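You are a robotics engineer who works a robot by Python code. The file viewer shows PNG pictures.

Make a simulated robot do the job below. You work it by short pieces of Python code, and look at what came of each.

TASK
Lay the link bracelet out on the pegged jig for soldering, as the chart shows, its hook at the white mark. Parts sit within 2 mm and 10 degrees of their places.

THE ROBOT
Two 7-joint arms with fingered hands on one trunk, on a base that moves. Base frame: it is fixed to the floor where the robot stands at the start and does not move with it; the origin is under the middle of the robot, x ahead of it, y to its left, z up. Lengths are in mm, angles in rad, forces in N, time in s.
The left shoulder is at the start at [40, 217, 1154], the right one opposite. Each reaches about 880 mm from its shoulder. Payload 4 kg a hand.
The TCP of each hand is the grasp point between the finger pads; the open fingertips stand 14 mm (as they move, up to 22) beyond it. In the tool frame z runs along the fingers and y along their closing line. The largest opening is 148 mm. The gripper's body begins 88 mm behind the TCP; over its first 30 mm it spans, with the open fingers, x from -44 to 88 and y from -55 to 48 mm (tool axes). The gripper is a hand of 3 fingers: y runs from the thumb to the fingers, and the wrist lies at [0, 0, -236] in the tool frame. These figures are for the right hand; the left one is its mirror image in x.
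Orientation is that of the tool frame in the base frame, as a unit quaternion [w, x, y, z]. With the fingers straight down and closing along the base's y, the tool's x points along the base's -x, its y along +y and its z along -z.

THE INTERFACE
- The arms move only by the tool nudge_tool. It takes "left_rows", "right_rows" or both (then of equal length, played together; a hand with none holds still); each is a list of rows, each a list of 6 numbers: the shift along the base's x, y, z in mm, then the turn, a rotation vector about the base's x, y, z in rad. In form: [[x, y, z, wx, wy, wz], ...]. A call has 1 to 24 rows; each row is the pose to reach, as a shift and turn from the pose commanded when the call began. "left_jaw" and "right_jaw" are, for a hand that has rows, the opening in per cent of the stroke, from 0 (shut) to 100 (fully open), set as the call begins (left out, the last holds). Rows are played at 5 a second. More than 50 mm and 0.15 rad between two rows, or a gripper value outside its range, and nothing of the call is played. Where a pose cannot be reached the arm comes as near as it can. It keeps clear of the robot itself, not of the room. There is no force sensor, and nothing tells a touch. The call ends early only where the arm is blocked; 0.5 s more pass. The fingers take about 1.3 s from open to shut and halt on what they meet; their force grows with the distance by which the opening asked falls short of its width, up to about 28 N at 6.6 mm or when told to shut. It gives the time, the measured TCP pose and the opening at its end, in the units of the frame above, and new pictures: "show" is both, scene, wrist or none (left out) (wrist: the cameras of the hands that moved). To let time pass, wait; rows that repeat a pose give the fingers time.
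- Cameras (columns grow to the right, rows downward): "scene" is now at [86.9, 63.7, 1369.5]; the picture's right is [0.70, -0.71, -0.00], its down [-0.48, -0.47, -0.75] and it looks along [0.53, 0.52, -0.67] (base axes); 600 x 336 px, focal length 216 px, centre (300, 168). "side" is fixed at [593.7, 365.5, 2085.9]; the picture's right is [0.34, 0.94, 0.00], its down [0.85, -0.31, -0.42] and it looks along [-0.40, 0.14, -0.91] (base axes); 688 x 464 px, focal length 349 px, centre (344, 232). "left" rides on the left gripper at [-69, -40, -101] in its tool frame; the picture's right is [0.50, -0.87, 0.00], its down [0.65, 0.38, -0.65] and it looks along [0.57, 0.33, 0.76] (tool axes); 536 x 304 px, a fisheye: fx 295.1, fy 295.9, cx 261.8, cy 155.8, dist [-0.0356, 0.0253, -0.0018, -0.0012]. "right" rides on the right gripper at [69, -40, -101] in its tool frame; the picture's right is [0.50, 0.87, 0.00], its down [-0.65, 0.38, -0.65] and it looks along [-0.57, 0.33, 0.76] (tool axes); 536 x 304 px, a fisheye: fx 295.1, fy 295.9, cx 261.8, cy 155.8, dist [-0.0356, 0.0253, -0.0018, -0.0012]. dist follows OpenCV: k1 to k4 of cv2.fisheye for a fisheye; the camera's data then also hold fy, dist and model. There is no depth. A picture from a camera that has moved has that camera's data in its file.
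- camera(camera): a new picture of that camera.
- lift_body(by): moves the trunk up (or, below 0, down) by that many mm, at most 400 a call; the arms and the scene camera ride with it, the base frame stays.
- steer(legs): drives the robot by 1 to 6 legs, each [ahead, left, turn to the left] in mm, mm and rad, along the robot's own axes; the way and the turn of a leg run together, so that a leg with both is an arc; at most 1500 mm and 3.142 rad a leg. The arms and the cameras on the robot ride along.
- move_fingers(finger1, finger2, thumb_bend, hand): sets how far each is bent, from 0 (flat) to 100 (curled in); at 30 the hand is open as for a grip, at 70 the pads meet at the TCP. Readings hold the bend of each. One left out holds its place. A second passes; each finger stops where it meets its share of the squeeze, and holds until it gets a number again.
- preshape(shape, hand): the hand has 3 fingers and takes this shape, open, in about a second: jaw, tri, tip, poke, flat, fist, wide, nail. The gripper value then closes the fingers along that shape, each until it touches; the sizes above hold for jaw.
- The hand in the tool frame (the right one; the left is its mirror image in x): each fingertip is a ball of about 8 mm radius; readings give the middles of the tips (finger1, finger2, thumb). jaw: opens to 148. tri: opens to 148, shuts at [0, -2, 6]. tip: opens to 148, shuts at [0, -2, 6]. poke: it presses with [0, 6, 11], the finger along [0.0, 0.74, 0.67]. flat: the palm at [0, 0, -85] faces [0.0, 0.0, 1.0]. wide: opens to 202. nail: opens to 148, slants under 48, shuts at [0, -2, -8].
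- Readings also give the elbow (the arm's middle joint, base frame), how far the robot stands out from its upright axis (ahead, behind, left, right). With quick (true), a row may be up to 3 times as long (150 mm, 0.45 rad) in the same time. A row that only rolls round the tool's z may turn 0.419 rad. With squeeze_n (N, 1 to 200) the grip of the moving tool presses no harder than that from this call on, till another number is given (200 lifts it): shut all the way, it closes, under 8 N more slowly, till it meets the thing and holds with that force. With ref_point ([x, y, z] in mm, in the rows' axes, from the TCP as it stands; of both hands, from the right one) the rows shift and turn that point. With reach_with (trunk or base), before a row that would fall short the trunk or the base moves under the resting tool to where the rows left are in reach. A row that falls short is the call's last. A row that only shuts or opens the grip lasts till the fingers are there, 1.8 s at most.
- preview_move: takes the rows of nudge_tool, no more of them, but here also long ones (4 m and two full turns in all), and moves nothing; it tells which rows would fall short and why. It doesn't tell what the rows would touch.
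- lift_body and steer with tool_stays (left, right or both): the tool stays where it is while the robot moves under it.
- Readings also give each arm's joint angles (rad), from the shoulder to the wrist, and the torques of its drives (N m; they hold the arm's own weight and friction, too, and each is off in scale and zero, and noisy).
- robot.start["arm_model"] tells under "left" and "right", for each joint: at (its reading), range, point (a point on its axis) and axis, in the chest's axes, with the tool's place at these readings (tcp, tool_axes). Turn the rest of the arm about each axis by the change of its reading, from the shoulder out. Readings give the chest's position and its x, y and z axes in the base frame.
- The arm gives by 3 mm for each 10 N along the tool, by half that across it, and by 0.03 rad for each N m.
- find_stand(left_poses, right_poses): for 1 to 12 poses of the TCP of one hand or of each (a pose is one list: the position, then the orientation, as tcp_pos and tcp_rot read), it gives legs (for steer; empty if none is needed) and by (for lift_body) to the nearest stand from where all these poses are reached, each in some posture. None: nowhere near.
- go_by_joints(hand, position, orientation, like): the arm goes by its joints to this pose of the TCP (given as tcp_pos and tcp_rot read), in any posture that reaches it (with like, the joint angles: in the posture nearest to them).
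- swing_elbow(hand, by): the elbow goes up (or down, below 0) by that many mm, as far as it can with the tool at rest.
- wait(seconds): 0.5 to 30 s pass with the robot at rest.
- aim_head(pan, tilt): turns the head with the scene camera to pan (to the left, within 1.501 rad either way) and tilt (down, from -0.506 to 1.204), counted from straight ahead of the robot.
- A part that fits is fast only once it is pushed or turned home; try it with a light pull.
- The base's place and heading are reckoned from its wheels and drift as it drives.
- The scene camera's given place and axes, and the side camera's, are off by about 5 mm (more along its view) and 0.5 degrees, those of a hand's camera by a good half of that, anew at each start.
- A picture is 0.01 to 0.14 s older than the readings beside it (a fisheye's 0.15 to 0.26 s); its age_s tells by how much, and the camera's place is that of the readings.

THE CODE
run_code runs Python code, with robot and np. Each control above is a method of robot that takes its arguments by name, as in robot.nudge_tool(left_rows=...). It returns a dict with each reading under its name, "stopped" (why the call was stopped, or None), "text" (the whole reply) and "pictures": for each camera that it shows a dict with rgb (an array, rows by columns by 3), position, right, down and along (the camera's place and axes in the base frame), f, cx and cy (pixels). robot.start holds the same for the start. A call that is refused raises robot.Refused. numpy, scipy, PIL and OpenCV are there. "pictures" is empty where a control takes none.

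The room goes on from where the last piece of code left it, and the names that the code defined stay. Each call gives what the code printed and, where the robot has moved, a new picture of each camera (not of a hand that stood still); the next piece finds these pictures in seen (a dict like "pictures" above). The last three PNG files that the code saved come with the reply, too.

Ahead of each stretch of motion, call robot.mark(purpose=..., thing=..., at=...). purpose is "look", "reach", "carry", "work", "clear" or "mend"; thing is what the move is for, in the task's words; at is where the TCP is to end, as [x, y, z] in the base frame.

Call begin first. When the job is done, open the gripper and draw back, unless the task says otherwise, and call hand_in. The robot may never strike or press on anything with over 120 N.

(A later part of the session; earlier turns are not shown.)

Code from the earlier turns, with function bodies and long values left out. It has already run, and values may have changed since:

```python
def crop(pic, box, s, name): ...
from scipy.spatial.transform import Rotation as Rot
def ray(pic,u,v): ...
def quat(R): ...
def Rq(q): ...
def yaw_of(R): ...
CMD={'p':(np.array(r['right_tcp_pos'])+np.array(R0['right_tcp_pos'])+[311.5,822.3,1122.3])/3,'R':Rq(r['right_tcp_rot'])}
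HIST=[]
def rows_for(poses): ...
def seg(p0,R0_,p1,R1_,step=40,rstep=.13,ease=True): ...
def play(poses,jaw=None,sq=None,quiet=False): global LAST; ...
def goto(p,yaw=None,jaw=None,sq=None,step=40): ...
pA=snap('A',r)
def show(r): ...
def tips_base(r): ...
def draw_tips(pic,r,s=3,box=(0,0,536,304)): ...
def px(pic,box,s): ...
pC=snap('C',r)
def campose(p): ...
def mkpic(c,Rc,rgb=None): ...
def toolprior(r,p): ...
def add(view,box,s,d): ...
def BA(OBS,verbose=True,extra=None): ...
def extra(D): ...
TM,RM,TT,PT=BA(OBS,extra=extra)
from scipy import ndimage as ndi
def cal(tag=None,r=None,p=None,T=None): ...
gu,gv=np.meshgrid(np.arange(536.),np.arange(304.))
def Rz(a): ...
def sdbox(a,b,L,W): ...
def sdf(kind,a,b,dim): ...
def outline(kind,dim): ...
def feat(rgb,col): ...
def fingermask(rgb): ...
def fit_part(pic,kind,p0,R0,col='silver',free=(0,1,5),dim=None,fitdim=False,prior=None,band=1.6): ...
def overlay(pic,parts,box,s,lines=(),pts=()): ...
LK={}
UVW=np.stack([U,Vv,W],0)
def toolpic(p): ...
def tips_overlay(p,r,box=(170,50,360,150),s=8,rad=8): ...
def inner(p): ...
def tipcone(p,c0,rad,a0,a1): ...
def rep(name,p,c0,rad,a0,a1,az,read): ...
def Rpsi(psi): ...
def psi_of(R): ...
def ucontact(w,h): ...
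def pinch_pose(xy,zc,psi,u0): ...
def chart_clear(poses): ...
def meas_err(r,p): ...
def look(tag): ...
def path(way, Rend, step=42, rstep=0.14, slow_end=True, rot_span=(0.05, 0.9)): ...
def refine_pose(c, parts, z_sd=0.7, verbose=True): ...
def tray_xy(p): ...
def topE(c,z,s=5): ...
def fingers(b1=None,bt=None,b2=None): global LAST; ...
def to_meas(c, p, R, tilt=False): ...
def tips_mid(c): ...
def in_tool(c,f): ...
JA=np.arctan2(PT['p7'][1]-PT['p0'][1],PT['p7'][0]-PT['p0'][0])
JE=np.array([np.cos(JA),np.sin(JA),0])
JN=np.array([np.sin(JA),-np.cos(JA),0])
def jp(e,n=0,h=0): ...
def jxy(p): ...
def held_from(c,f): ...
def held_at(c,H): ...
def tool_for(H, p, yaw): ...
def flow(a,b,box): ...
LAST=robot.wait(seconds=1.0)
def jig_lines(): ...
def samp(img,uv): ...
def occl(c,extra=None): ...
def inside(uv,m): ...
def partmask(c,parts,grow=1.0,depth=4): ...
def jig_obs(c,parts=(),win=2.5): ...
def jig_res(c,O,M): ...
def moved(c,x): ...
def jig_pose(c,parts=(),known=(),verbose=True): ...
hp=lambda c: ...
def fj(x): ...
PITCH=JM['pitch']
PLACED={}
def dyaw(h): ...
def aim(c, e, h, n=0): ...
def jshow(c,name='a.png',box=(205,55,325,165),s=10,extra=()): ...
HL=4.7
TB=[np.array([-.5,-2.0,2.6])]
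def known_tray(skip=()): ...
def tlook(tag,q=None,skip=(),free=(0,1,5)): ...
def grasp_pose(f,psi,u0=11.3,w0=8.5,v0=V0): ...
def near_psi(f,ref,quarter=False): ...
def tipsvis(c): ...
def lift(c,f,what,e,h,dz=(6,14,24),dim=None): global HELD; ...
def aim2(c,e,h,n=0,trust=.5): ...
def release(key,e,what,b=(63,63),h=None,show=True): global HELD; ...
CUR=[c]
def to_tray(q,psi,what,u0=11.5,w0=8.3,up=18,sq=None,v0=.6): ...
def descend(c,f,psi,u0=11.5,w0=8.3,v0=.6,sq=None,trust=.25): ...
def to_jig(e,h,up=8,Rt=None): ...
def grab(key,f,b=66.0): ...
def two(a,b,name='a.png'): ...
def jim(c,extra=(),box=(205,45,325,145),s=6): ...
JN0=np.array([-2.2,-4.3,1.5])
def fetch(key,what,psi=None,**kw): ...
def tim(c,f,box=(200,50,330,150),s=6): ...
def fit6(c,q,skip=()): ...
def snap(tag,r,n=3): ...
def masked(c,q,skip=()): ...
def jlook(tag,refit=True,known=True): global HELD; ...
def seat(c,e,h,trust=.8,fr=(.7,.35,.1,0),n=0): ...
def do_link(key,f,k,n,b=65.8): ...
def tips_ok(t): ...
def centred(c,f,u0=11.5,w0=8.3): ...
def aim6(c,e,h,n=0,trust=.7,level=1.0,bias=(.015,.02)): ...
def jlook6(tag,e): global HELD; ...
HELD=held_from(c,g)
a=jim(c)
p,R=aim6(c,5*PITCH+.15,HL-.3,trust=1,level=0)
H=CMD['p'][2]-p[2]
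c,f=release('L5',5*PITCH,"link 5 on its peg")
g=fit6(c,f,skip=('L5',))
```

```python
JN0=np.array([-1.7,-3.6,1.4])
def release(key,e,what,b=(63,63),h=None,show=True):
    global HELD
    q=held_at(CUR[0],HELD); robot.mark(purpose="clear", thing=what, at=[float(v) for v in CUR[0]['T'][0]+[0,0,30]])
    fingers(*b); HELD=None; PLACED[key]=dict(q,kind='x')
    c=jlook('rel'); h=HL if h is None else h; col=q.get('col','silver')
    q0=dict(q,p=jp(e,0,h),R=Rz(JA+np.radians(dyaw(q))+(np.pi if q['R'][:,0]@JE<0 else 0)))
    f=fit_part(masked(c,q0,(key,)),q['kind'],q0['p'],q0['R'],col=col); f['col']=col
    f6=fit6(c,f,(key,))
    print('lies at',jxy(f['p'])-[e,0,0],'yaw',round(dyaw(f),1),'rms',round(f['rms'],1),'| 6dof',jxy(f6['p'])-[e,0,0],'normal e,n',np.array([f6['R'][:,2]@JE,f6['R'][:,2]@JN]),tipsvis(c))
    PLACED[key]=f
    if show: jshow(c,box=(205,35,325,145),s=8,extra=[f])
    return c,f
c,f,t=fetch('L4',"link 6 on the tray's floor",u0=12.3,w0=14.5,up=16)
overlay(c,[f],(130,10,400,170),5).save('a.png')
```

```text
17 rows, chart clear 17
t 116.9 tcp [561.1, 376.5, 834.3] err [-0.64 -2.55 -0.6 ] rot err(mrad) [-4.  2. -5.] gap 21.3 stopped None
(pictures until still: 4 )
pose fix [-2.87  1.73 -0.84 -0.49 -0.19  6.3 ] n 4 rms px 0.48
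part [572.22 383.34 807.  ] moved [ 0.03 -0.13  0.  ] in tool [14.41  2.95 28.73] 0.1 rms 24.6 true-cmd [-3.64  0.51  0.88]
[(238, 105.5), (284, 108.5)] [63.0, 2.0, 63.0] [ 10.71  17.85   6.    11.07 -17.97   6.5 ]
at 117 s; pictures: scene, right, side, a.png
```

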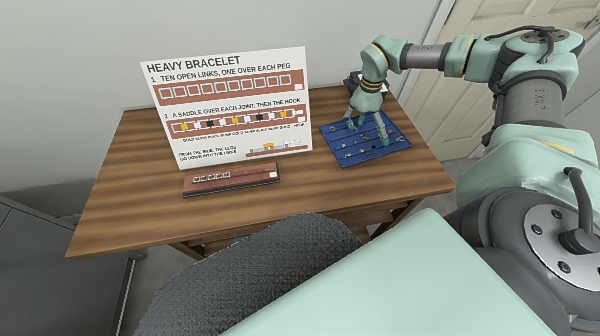

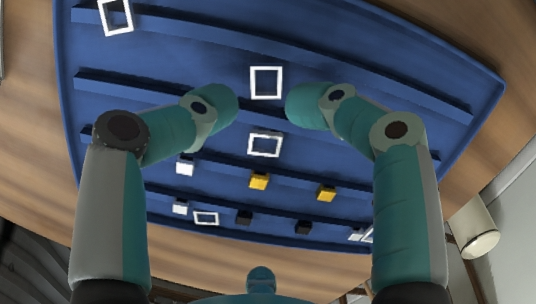

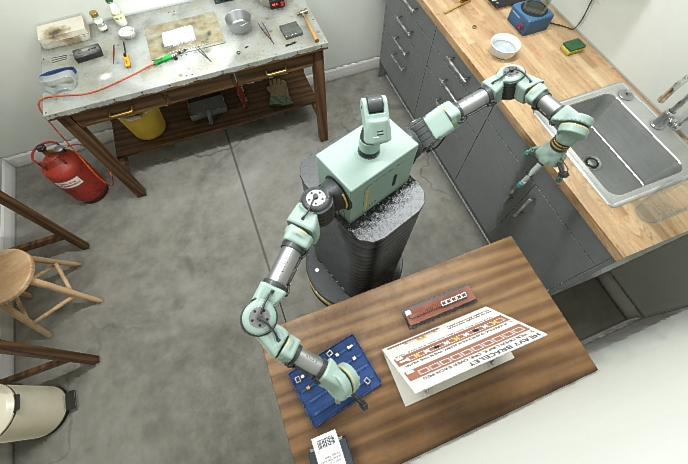

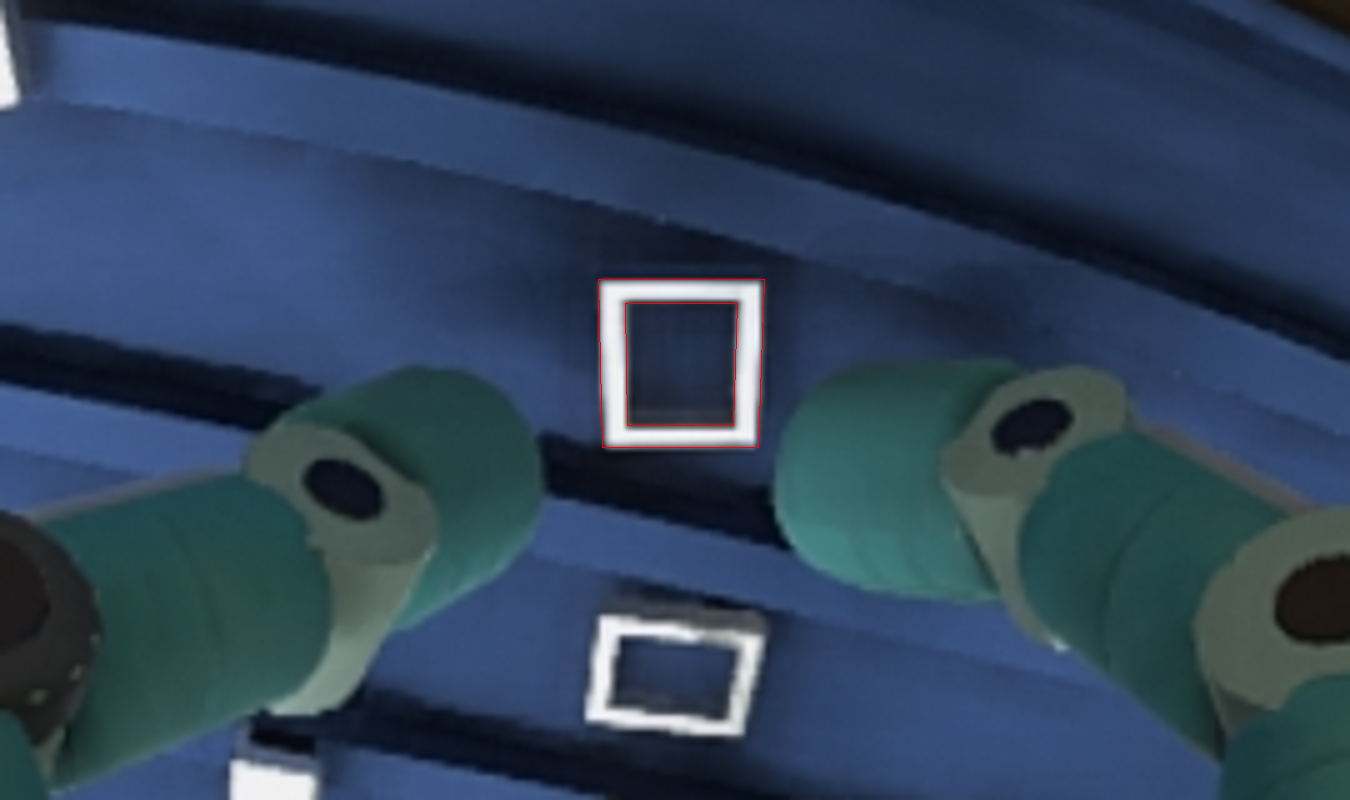

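```python
def tlook(tag,q=None,skip=(),free=(0,1,5),zsd=.8):
    c=look(tag); t,R=c['T']; c.update(cal(p=c,T=((t+2*(CMD['p']+TB[0]))/3,R)))
    c=refine_pose(c,known_tray(skip),z_sd=zsd); TB[0]=c['T'][0]-CMD['p']
    f=None
    if q is not None:
        f=fit_part(c,q['kind'],q['p'],q['R'],col=q.get('col','silver'),free=free); f['col']=q.get('col','silver')
        a,b=in_tool(c,f); print('part moved',(f['p']-q['p'])[:2],'in tool',a,round(b,1),'rms',round(f['rms'],1),'true-cmd',TB[0])
    return c,f
descend(c,f,f['yaw'],u0=12.3,w0=14.5,trust=.9); c,f=tlook('L4g',f,zsd=1.5); c0=c
def caps(a,b): return dict(th=flow(a,b,(185,96,212,118)),f1=flow(a,b,(322,86,348,106)),k1=flow(a,b,(100,115,140,145)),k2=flow(a,b,(375,118,410,145)),scene=flow(a,b,(243,135,280,190)))
play([(CMD['p']-[0,0,1.5],CMD['R']),(CMD['p']-[0,0,3],CMD['R'])]); c,f=tlook('L4g2',f,zsd=1.5); print(caps(c0,c))
two(tim(c0,f),tim(c,f))
```

```text
step [  2.61  -1.16 -14.45]
t 118.3 tcp [563.6, 375.2, 820.7] err [-0.75 -2.68  0.25] rot err(mrad) [-2.  4. -7.] gap 21.3 stopped None
pose fix [-0.97  0.77  1.52  0.95 -0.53  4.75] n 3 rms px 0.09
part moved [ 0.68 -0.53] in tool [13.05  1.57 15.61] -0.1 rms 25.6 true-cmd [-3.76  0.45  2.21]
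t 118.9 tcp [564.4, 374.5, 818.4] err [ 0.05 -3.38  0.95] rot err(mrad) [-2.  4. -7.] gap 21.2 stopped None
(pictures until still: 10 )
pose fix [-0.61  0.73  1.43  0.89  0.04  3.58] n 4 rms px 0.37
part moved [-0.26 -0.12] in tool [12.61  0.97 13.69] -0.4 rms 25.9 true-cmd [-3.36  0.03  3.3 ]
{'th': array([ 0.02, -0.  ], dtype=float32), 'f1': array([ 0.01, -0.03], dtype=float32), 'k1': array([-0.  ,  0.02], dtype=float32), 'k2': array([ 0.02, -0.02], dtype=float32), 'scene': array([-1.24,  2.92], dtype=float32)}
at 119 s; pictures: scene, right, side, a.png
```

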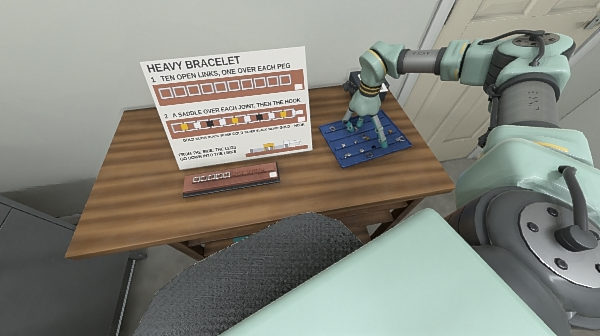

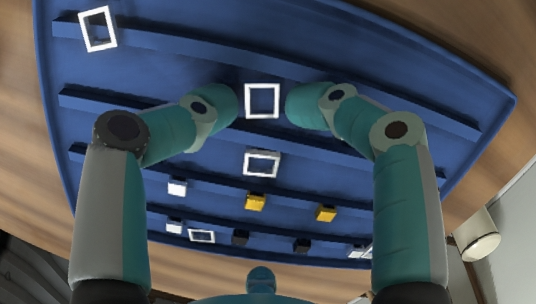

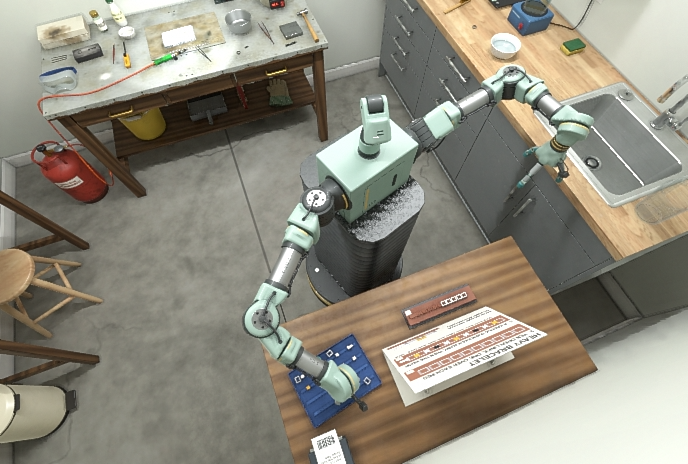

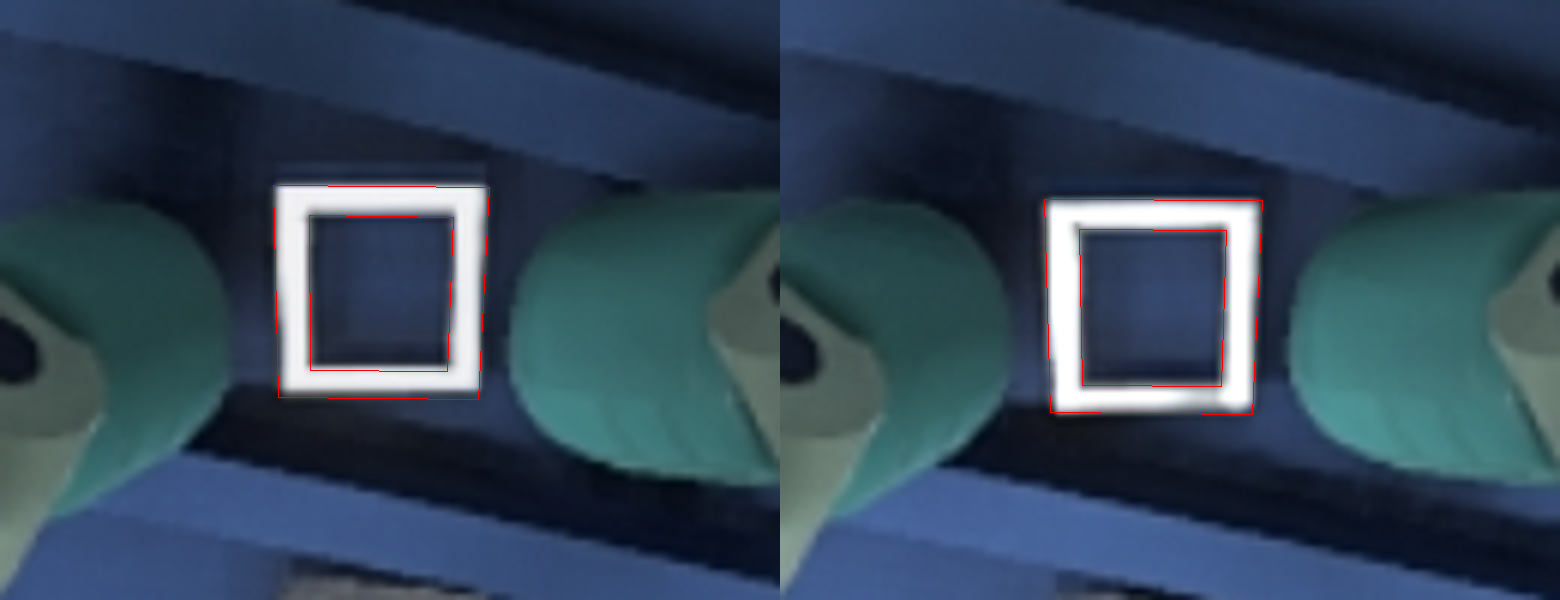

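```python
c1=c
play([(CMD['p']-[0,0,1.5],CMD['R']),(CMD['p']-[0,0,3],CMD['R'])]); c,f=tlook('L4g3',f,zsd=1.5); print(caps(c1,c),flow(c1,c,(240,78,286,124)),LAST['right_joint torques'],HIST[-2][2]['right_joint torques'])
two(tim(c1,f),tim(c,f))
```

```text
t 119.9 tcp [564.8, 376.9, 818.5] err [ 0.45 -0.98  4.05] rot err(mrad) [-4. -2. -9.] gap 21.3 stopped None
(pictures until still: 4 )
pose fix [-0.71  1.2   1.51  0.92 -0.    3.39] n 4 rms px 0.39
part moved [0.07 0.09] in tool [11.98  1.34 12.8 ] 0.3 rms 25.5 true-cmd [-2.99  0.74  5.33]
{'th': array([-0.18,  0.13], dtype=float32), 'f1': array([-0.19,  0.77], dtype=float32), 'k1': array([-0.56, -0.16], dtype=float32), 'k2': array([-0.94,  0.69], dtype=float32), 'scene': array([0.89, 2.41], dtype=float32)} [0.79 2.29] [10.07, -0.65, 4.01, 0.32, 0.43, 0.08, -0.06] [12.22, -0.62, 5.67, -0.92, -0.14, -0.2, -0.01]
at 120 s; pictures: scene, side, a.png
```

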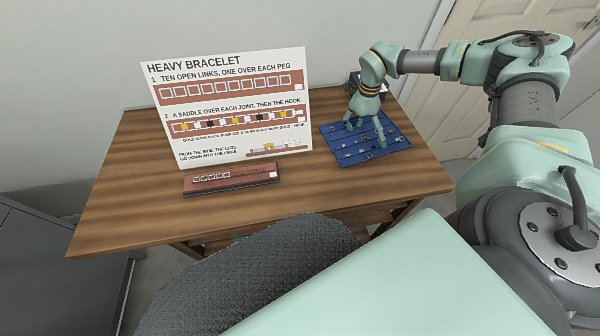

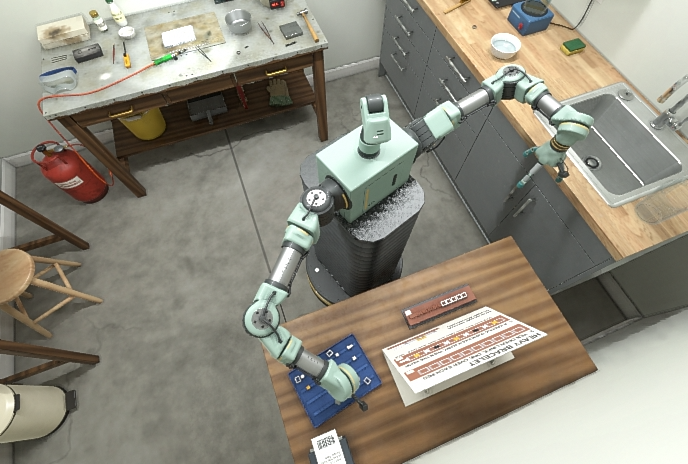

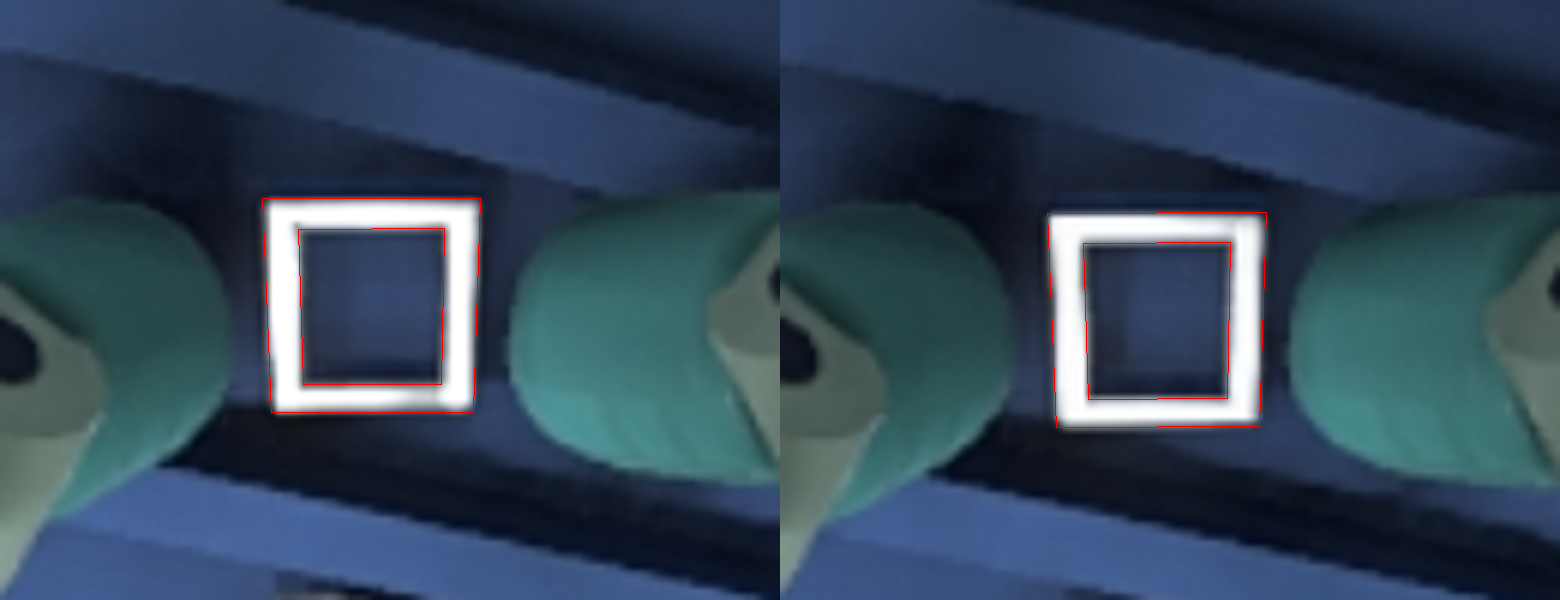

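```python
play([(CMD['p']+[0,0,.8],CMD['R'])],quiet=True)
fingers(67,67); c,g=tlook('L4c',f,skip=('L4',),zsd=1.5); print(tipsvis(c)); cL4=c
g6=fit_part(c,'link',g['p'],g['R'],free=(0,1,2,3,4,5)); print(in_tool(c,g6),g6['R'][:,2])
tim(c,g,s=9).save('a.png')
```

```text
t 121.8 bend [68.0, 2.0, 65.0] gap 9.4 f1 [ 7.97 10.6   5.5 ] th [  7.8  -13.51   4.8 ] None
(pictures until still: 9 )
pose fix [-0.77  0.77 -0.77  0.83 -0.67  3.46] n 4 rms px 0.37
part moved [-2.32  0.24] in tool [10.31 -0.29 12.05] -0.8 rms 41.3 true-cmd [-3.03  0.28  3.82]
[(254, 115.0), (269, 113.0)]
(array([ 6.88, -0.07, 17.81]), np.float64(0.3542149452096049)) [0.03 0.06 1.  ]
at 122 s; pictures: scene, right, side, a.png
```

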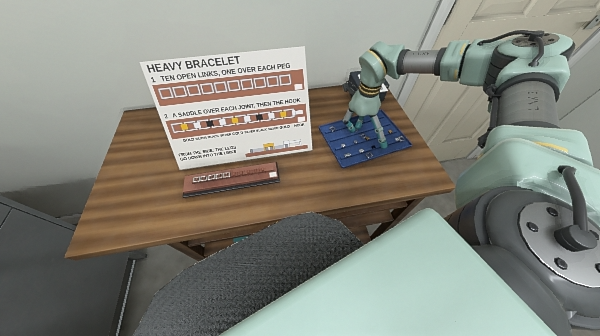

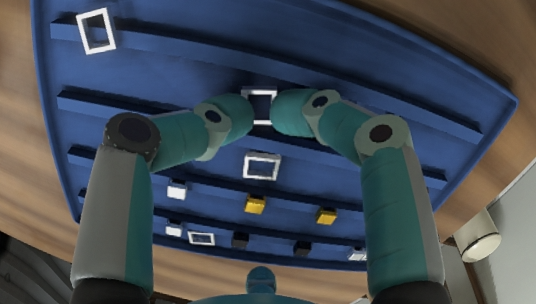

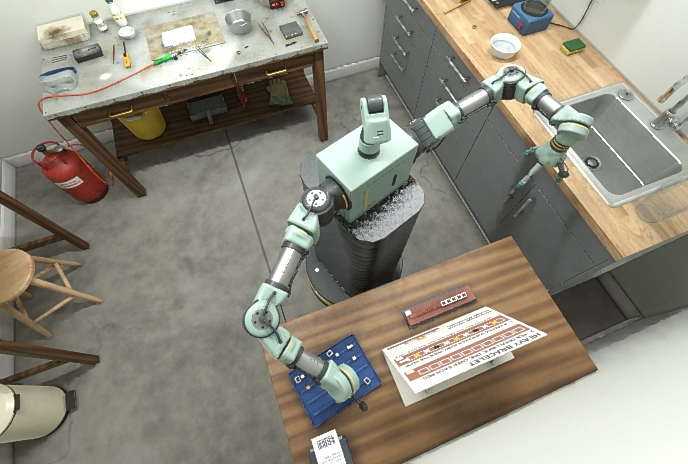

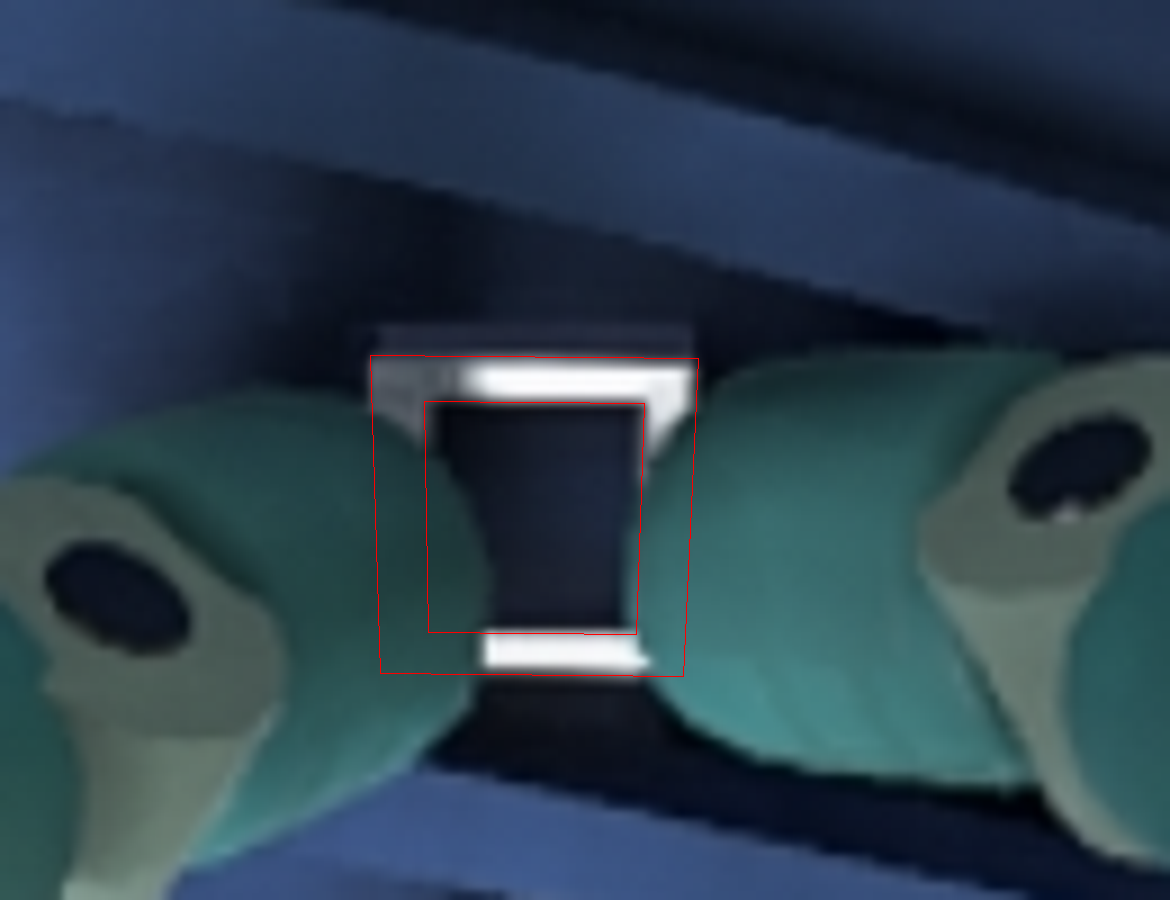

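```python
HELD=held_from(c,g); p=CMD['p'].copy(); R=CMD['R']
robot.mark(purpose="carry", thing="link 6 to its peg", at=[float(v) for v in tool_for(HELD,jp(4*PITCH,0,HL),JA)[0]])
r=play([(p+[0,0,a],R) for a in (3,7,12)]); c,g2=tlook('L4l',g,skip=('L4',),zsd=1.5); print(tipsvis(c),r['right_bend'],(np.array(r['right_fingertips'])@UVW.T)[[0,2]].ravel())
tim(c,g2,s=9).save('a.png')
```

```text
t 123.1 tcp [564.3, 376.4, 828.7] err [-0.05 -1.48  1.45] rot err(mrad) [-4.  4. -9.] gap 10.5 stopped None
(pictures until still: 6 )
pose fix [-0.32  1.01 -0.22 -0.37  0.72 -1.02] n 3 rms px 0.35
part moved [0.17 0.94] in tool [10.42 -0.89 22.79] -4.3 rms 36.5 true-cmd [-2.63  0.75  2.61]
[(251, 111.0), (272, 112.6470588235294)] [66.0, 2.0, 67.0] [  7.45  13.89   5.8    7.   -12.12   6.6 ]
at 123 s; pictures: scene, right, side, a.png
```

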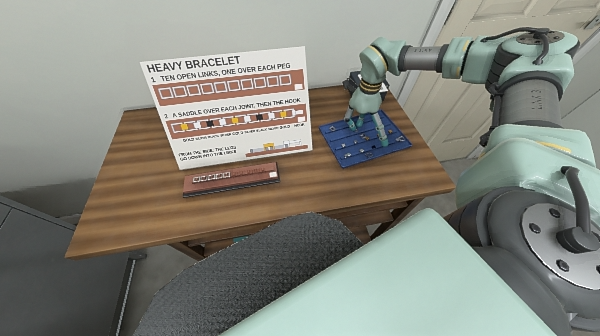

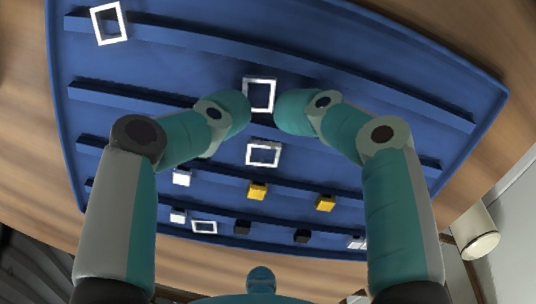

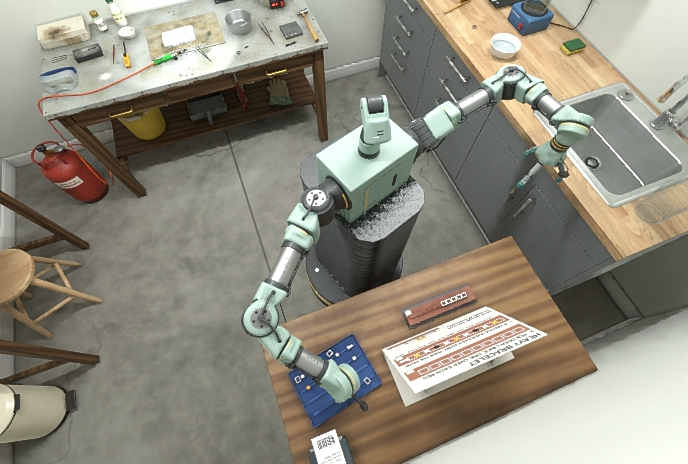

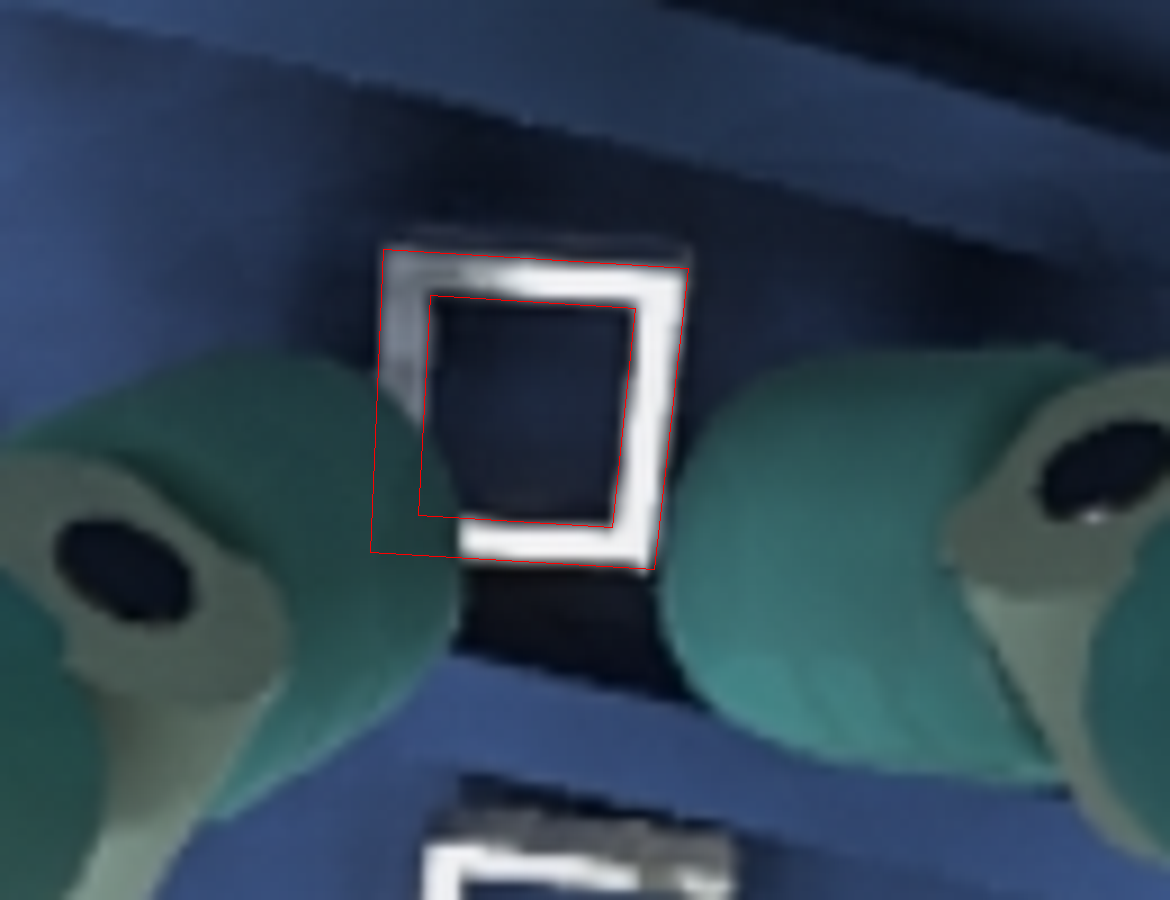

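```python
HELD=None; LK['L4']=g2
def capfit(p,c0):
    x=p['rgb'].astype(float); m=(x.max(-1)<75)&(x[...,1]<x[...,0]+12)&(np.hypot(gu-c0[0],gv-c0[1])<14); m=ndi.binary_fill_holes(m); return gu[m].mean(),gv[m].mean()
def onplane(p,uv,az,side):
    er=np.array([np.cos(az),np.sin(az),0]); n=np.array([-er[1],er[0],0]); n*=np.sign(n@TM)
    o,d=ray(toolpic(p),*uv); X=o+d*(side-o@n)/(d@n); return np.array([X@er,X[2]])
for name,p,pts in (('nail',pA,((167,94),(352,98),(93,122),(430,124))),('jaw60',pC,((186,102),(348,91),(110,125),(407,128)))):
    for k,(c0,az) in enumerate(zip(pts[:2],(-np.pi/2,np.pi/6))):
        uv=capfit(p,c0); print(name,['th','f1'][k],np.round(uv,1),[onplane(p,uv,az,s) for s in (9,10.5,12)],'knuckle',onplane(p,pts[2+k],az,12))
crop(pA,(140,70,385,235),6,'a.png')
```

```text
nail th [166.9  94.7] [array([43.99, -9.48]), array([ 43.86, -11.74]), array([ 43.73, -14.  ])] knuckle [ 59.51 -41.24]
nail f1 [351.2  98.4] [array([ 43.41, -11.78]), array([ 43.35, -14.03]), array([ 43.29, -16.29])] knuckle [ 60.67 -42.9 ]
jaw60 th [185.6 102.2] [array([36.38, -9.03]), array([ 36.44, -11.3 ]), array([ 36.5 , -13.57])] knuckle [ 54.66 -39.55]
jaw60 f1 [347.5  91.3] [array([43.34, -6.46]), array([43.28, -8.85]), array([ 43.23, -11.23])] knuckle [ 54.28 -40.68]
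at 123 s; pictures: a.png
```

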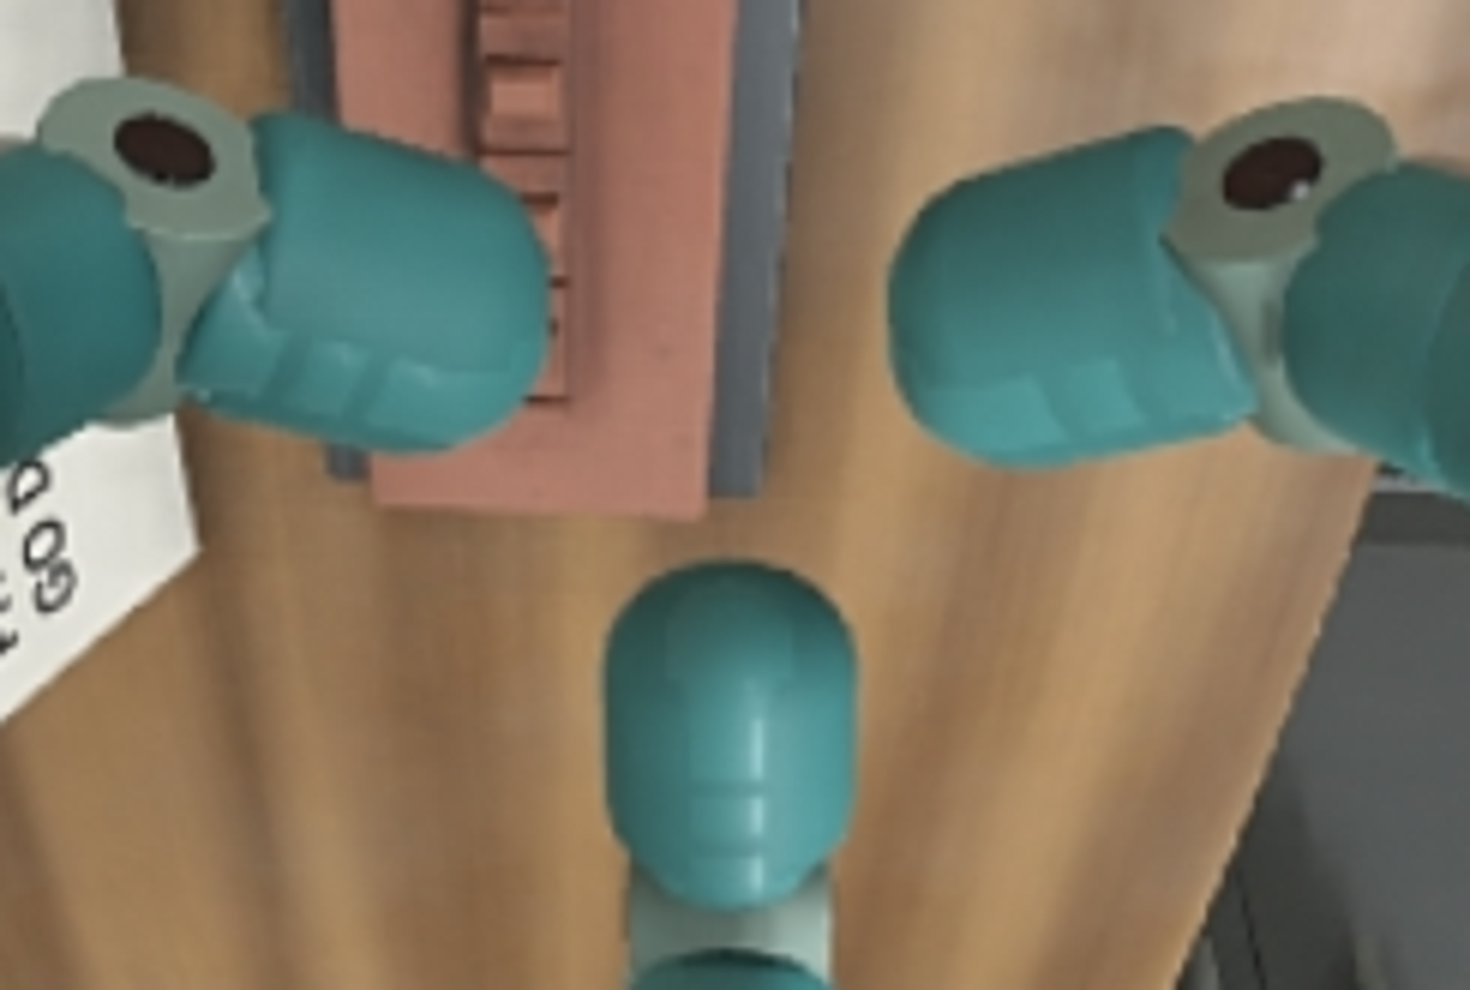

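```python
robot.mark(purpose="mend", thing="link 6, gripped anew with less overlap", at=[563,376,820])
fingers(63,63); c,f=tlook('L4h2',g2,skip=('L4',),zsd=1.5); LK['L4']=f
pg,Rg=grasp_pose(f,f['yaw'],11.5,13.0,.8); p,R=to_meas(c,pg,Rg); print(p); p[2]=816.5; H=CMD['p'][2]-p[2]
play([(p+[0,0,H*k],R) for k in (.7,.4,.15,.04,0)]); c,f=tlook('L4g4',f,zsd=1.5); print(caps(c1,c),tipsvis(c)); c2=c
tim(c,f,s=9).save('a.png')
```

```text
t 124.0 bend [63.0, 2.0, 63.0] gap 21.4 f1 [10.74 17.4   6.  ] th [ 10.48 -18.55   5.2 ] None
pose fix [-0.49  0.7   0.62 -0.46  1.41 -0.9 ] n 3 rms px 0.37
part moved [-0.06  0.04] in tool [10.21 -1.01 22.86] -4.6 rms 20.4 true-cmd [-2.46  0.78  2.67]
[561.98 379.68 817.33]
t 125.4 tcp [560.2, 377.5, 818.4] err [-1.78 -2.18  1.9 ] rot err(mrad) [-4.  2. -2.] gap 21.4 stopped None
pose fix [-1.82  1.17  1.44  0.8  -0.31  3.94] n 3 rms px 0.11
part moved [-0.35  0.55] in tool [12.83  0.95 13.43] -0.6 rms 23.7 true-cmd [-4.02  0.9   3.98]
{'th': array([-0.73,  0.07], dtype=float32), 'f1': array([-0.41,  0.42], dtype=float32), 'k1': array([-1.48, -0.41], dtype=float32), 'k2': array([-0.72,  0.36], dtype=float32), 'scene': array([10.95, -2.47], dtype=float32)} [(237, 106.5), (285, 105.5)]
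at 125 s; pictures: scene, right, side, a.png
```

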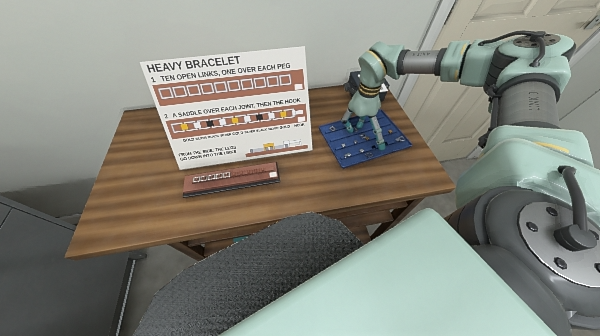

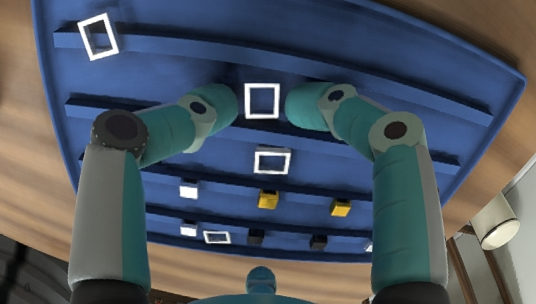

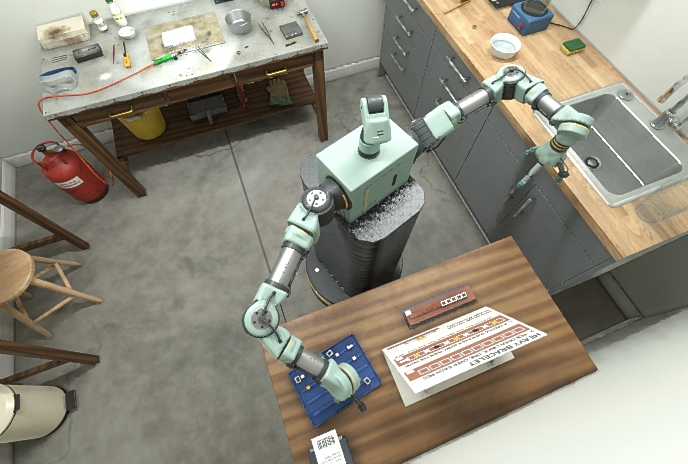

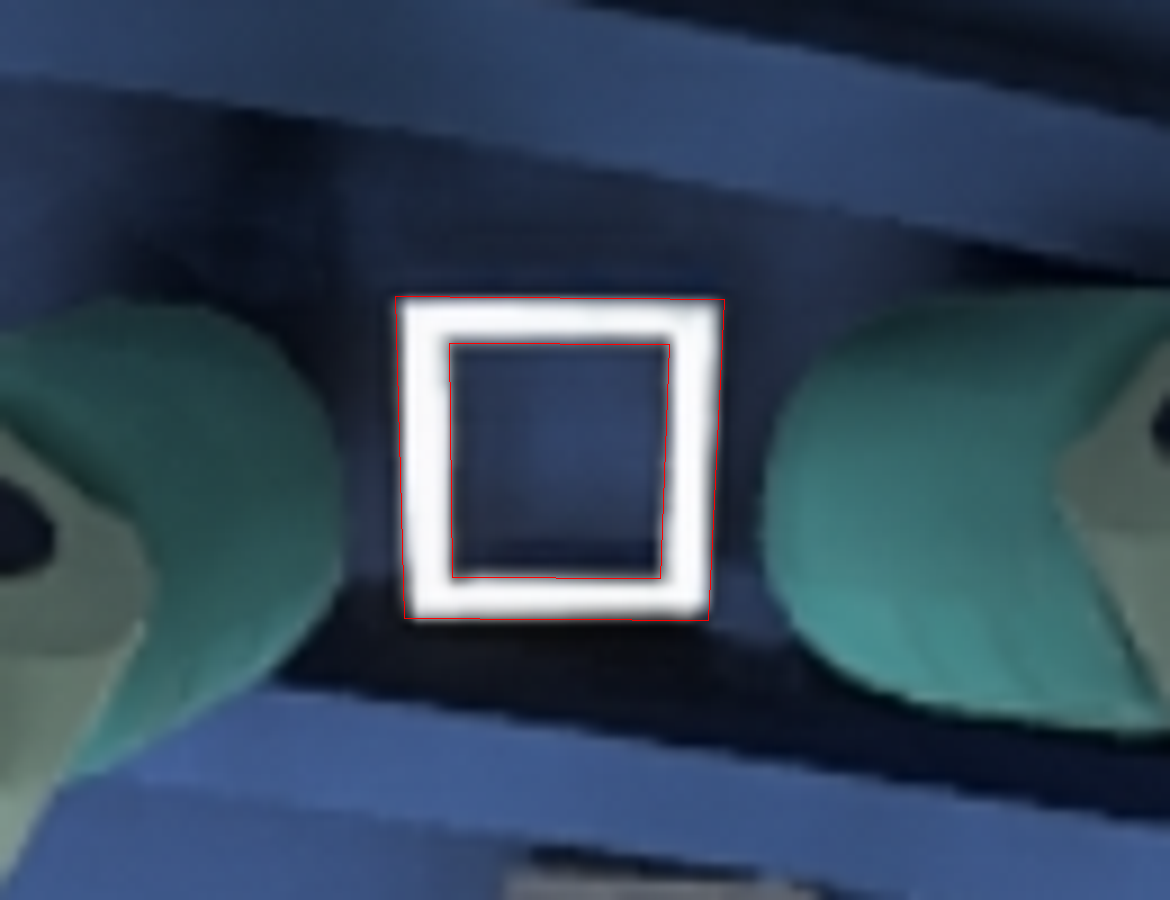

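```python
fingers(66.1,66.1); c,g=tlook('L4c2',f,skip=('L4',),zsd=1.5); print(tipsvis(c))
tim(c,g,s=9).save('a.png')
```

```text
t 126.9 bend [66.0, 2.0, 67.0] gap 12.2 f1 [ 8.34 14.75  6.4 ] th [  7.3  -12.64   7.5 ] None
pose fix [-0.46  1.06  0.4   0.92 -0.2   2.18] n 4 rms px 0.36
part moved [-0.41 -0.14] in tool [11.83  1.   13.59] -0.7 rms 35.1 true-cmd [-3.54  1.19  4.13]
[(249, 111.0), (275, 112.5)]
at 127 s; pictures: scene, right, side, a.png
```

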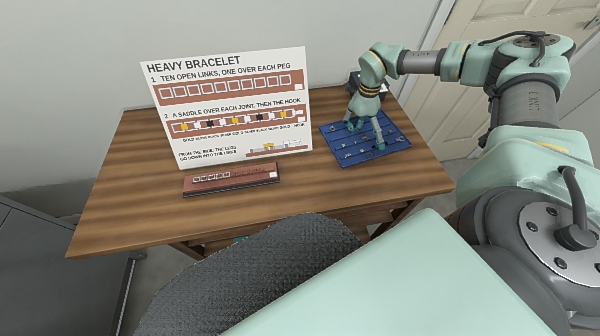

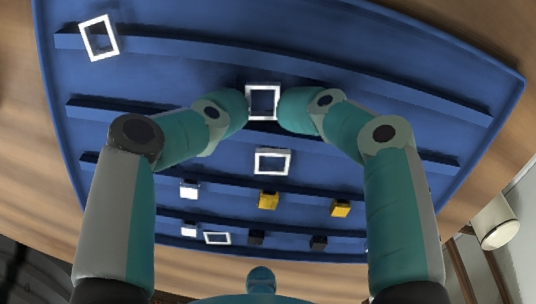

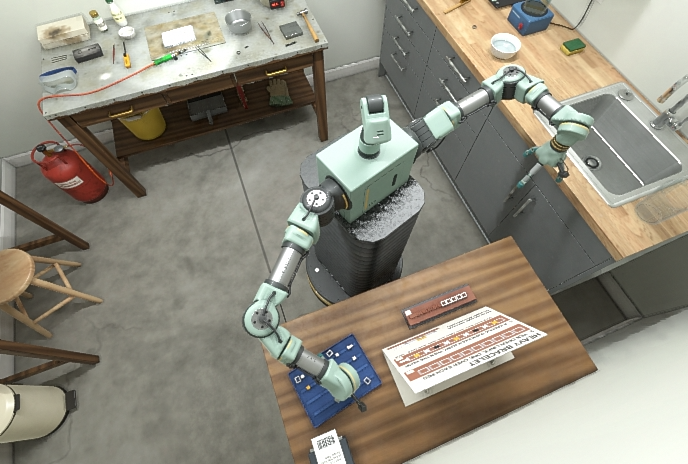

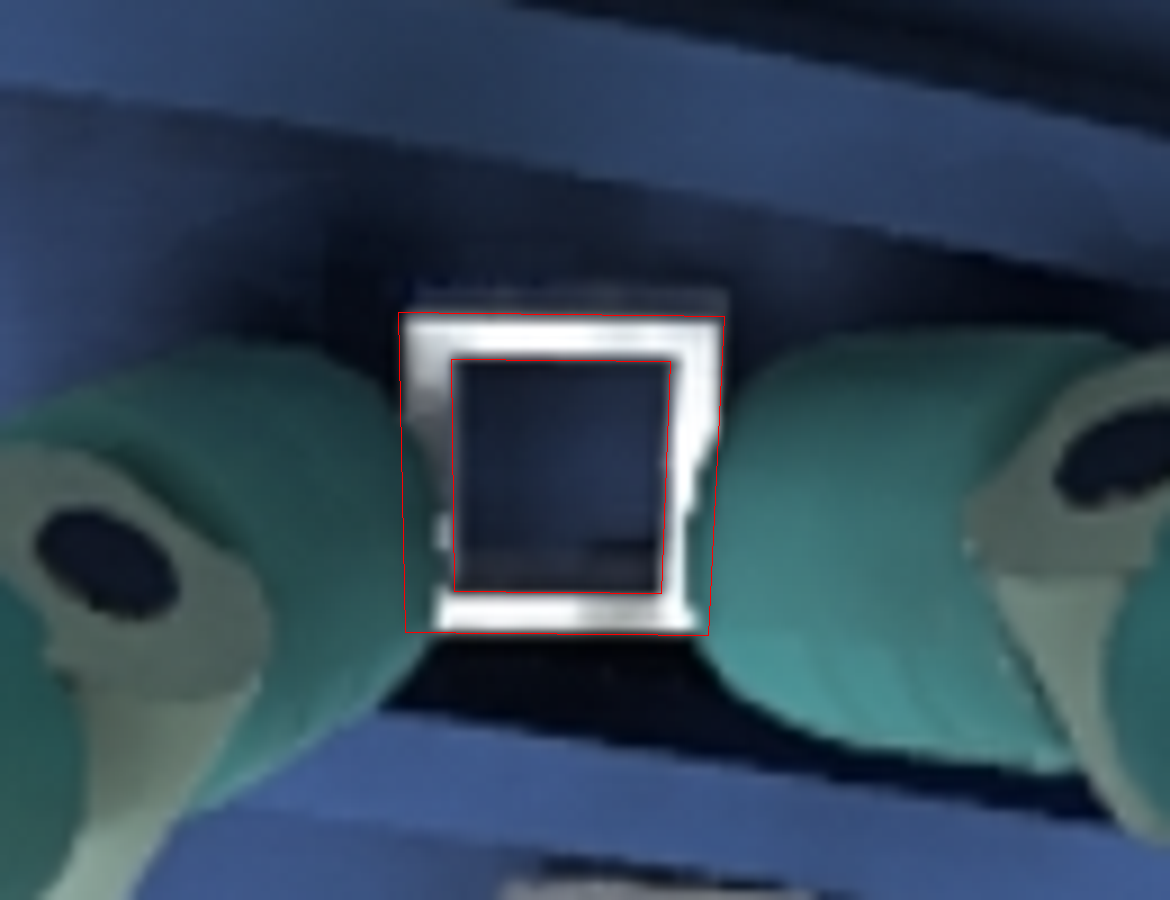

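```python
HELD=held_from(c,g); p=CMD['p'].copy(); R=CMD['R']; cL4=c
r=play([(p+[0,0,a],R) for a in (3,7,12)]); c,g2=tlook('L4l2',None,skip=('L4',),zsd=1.5); print(tipsvis(c),r['right_bend'],(np.array(r['right_fingertips'])@UVW.T)[[0,2]].ravel())
overlay(c,[held_at(c,HELD),g],(200,50,330,150),9).save('a.png')
```

```text
t 128.2 tcp [561.0, 378.9, 830.7] err [-0.98 -0.78  2.2 ] rot err(mrad) [-4.  2. -2.] gap 11.2 stopped None
pose fix [-2.01  1.31 -1.17  0.68 -0.35  1.93] n 4 rms px 0.36
[(249, 111.5), (271, 110.0)] [66.0, 2.0, 65.0] [  7.84  13.42   5.8    7.24 -13.14   4.7 ]
at 128 s; pictures: scene, right, side, a.png
```

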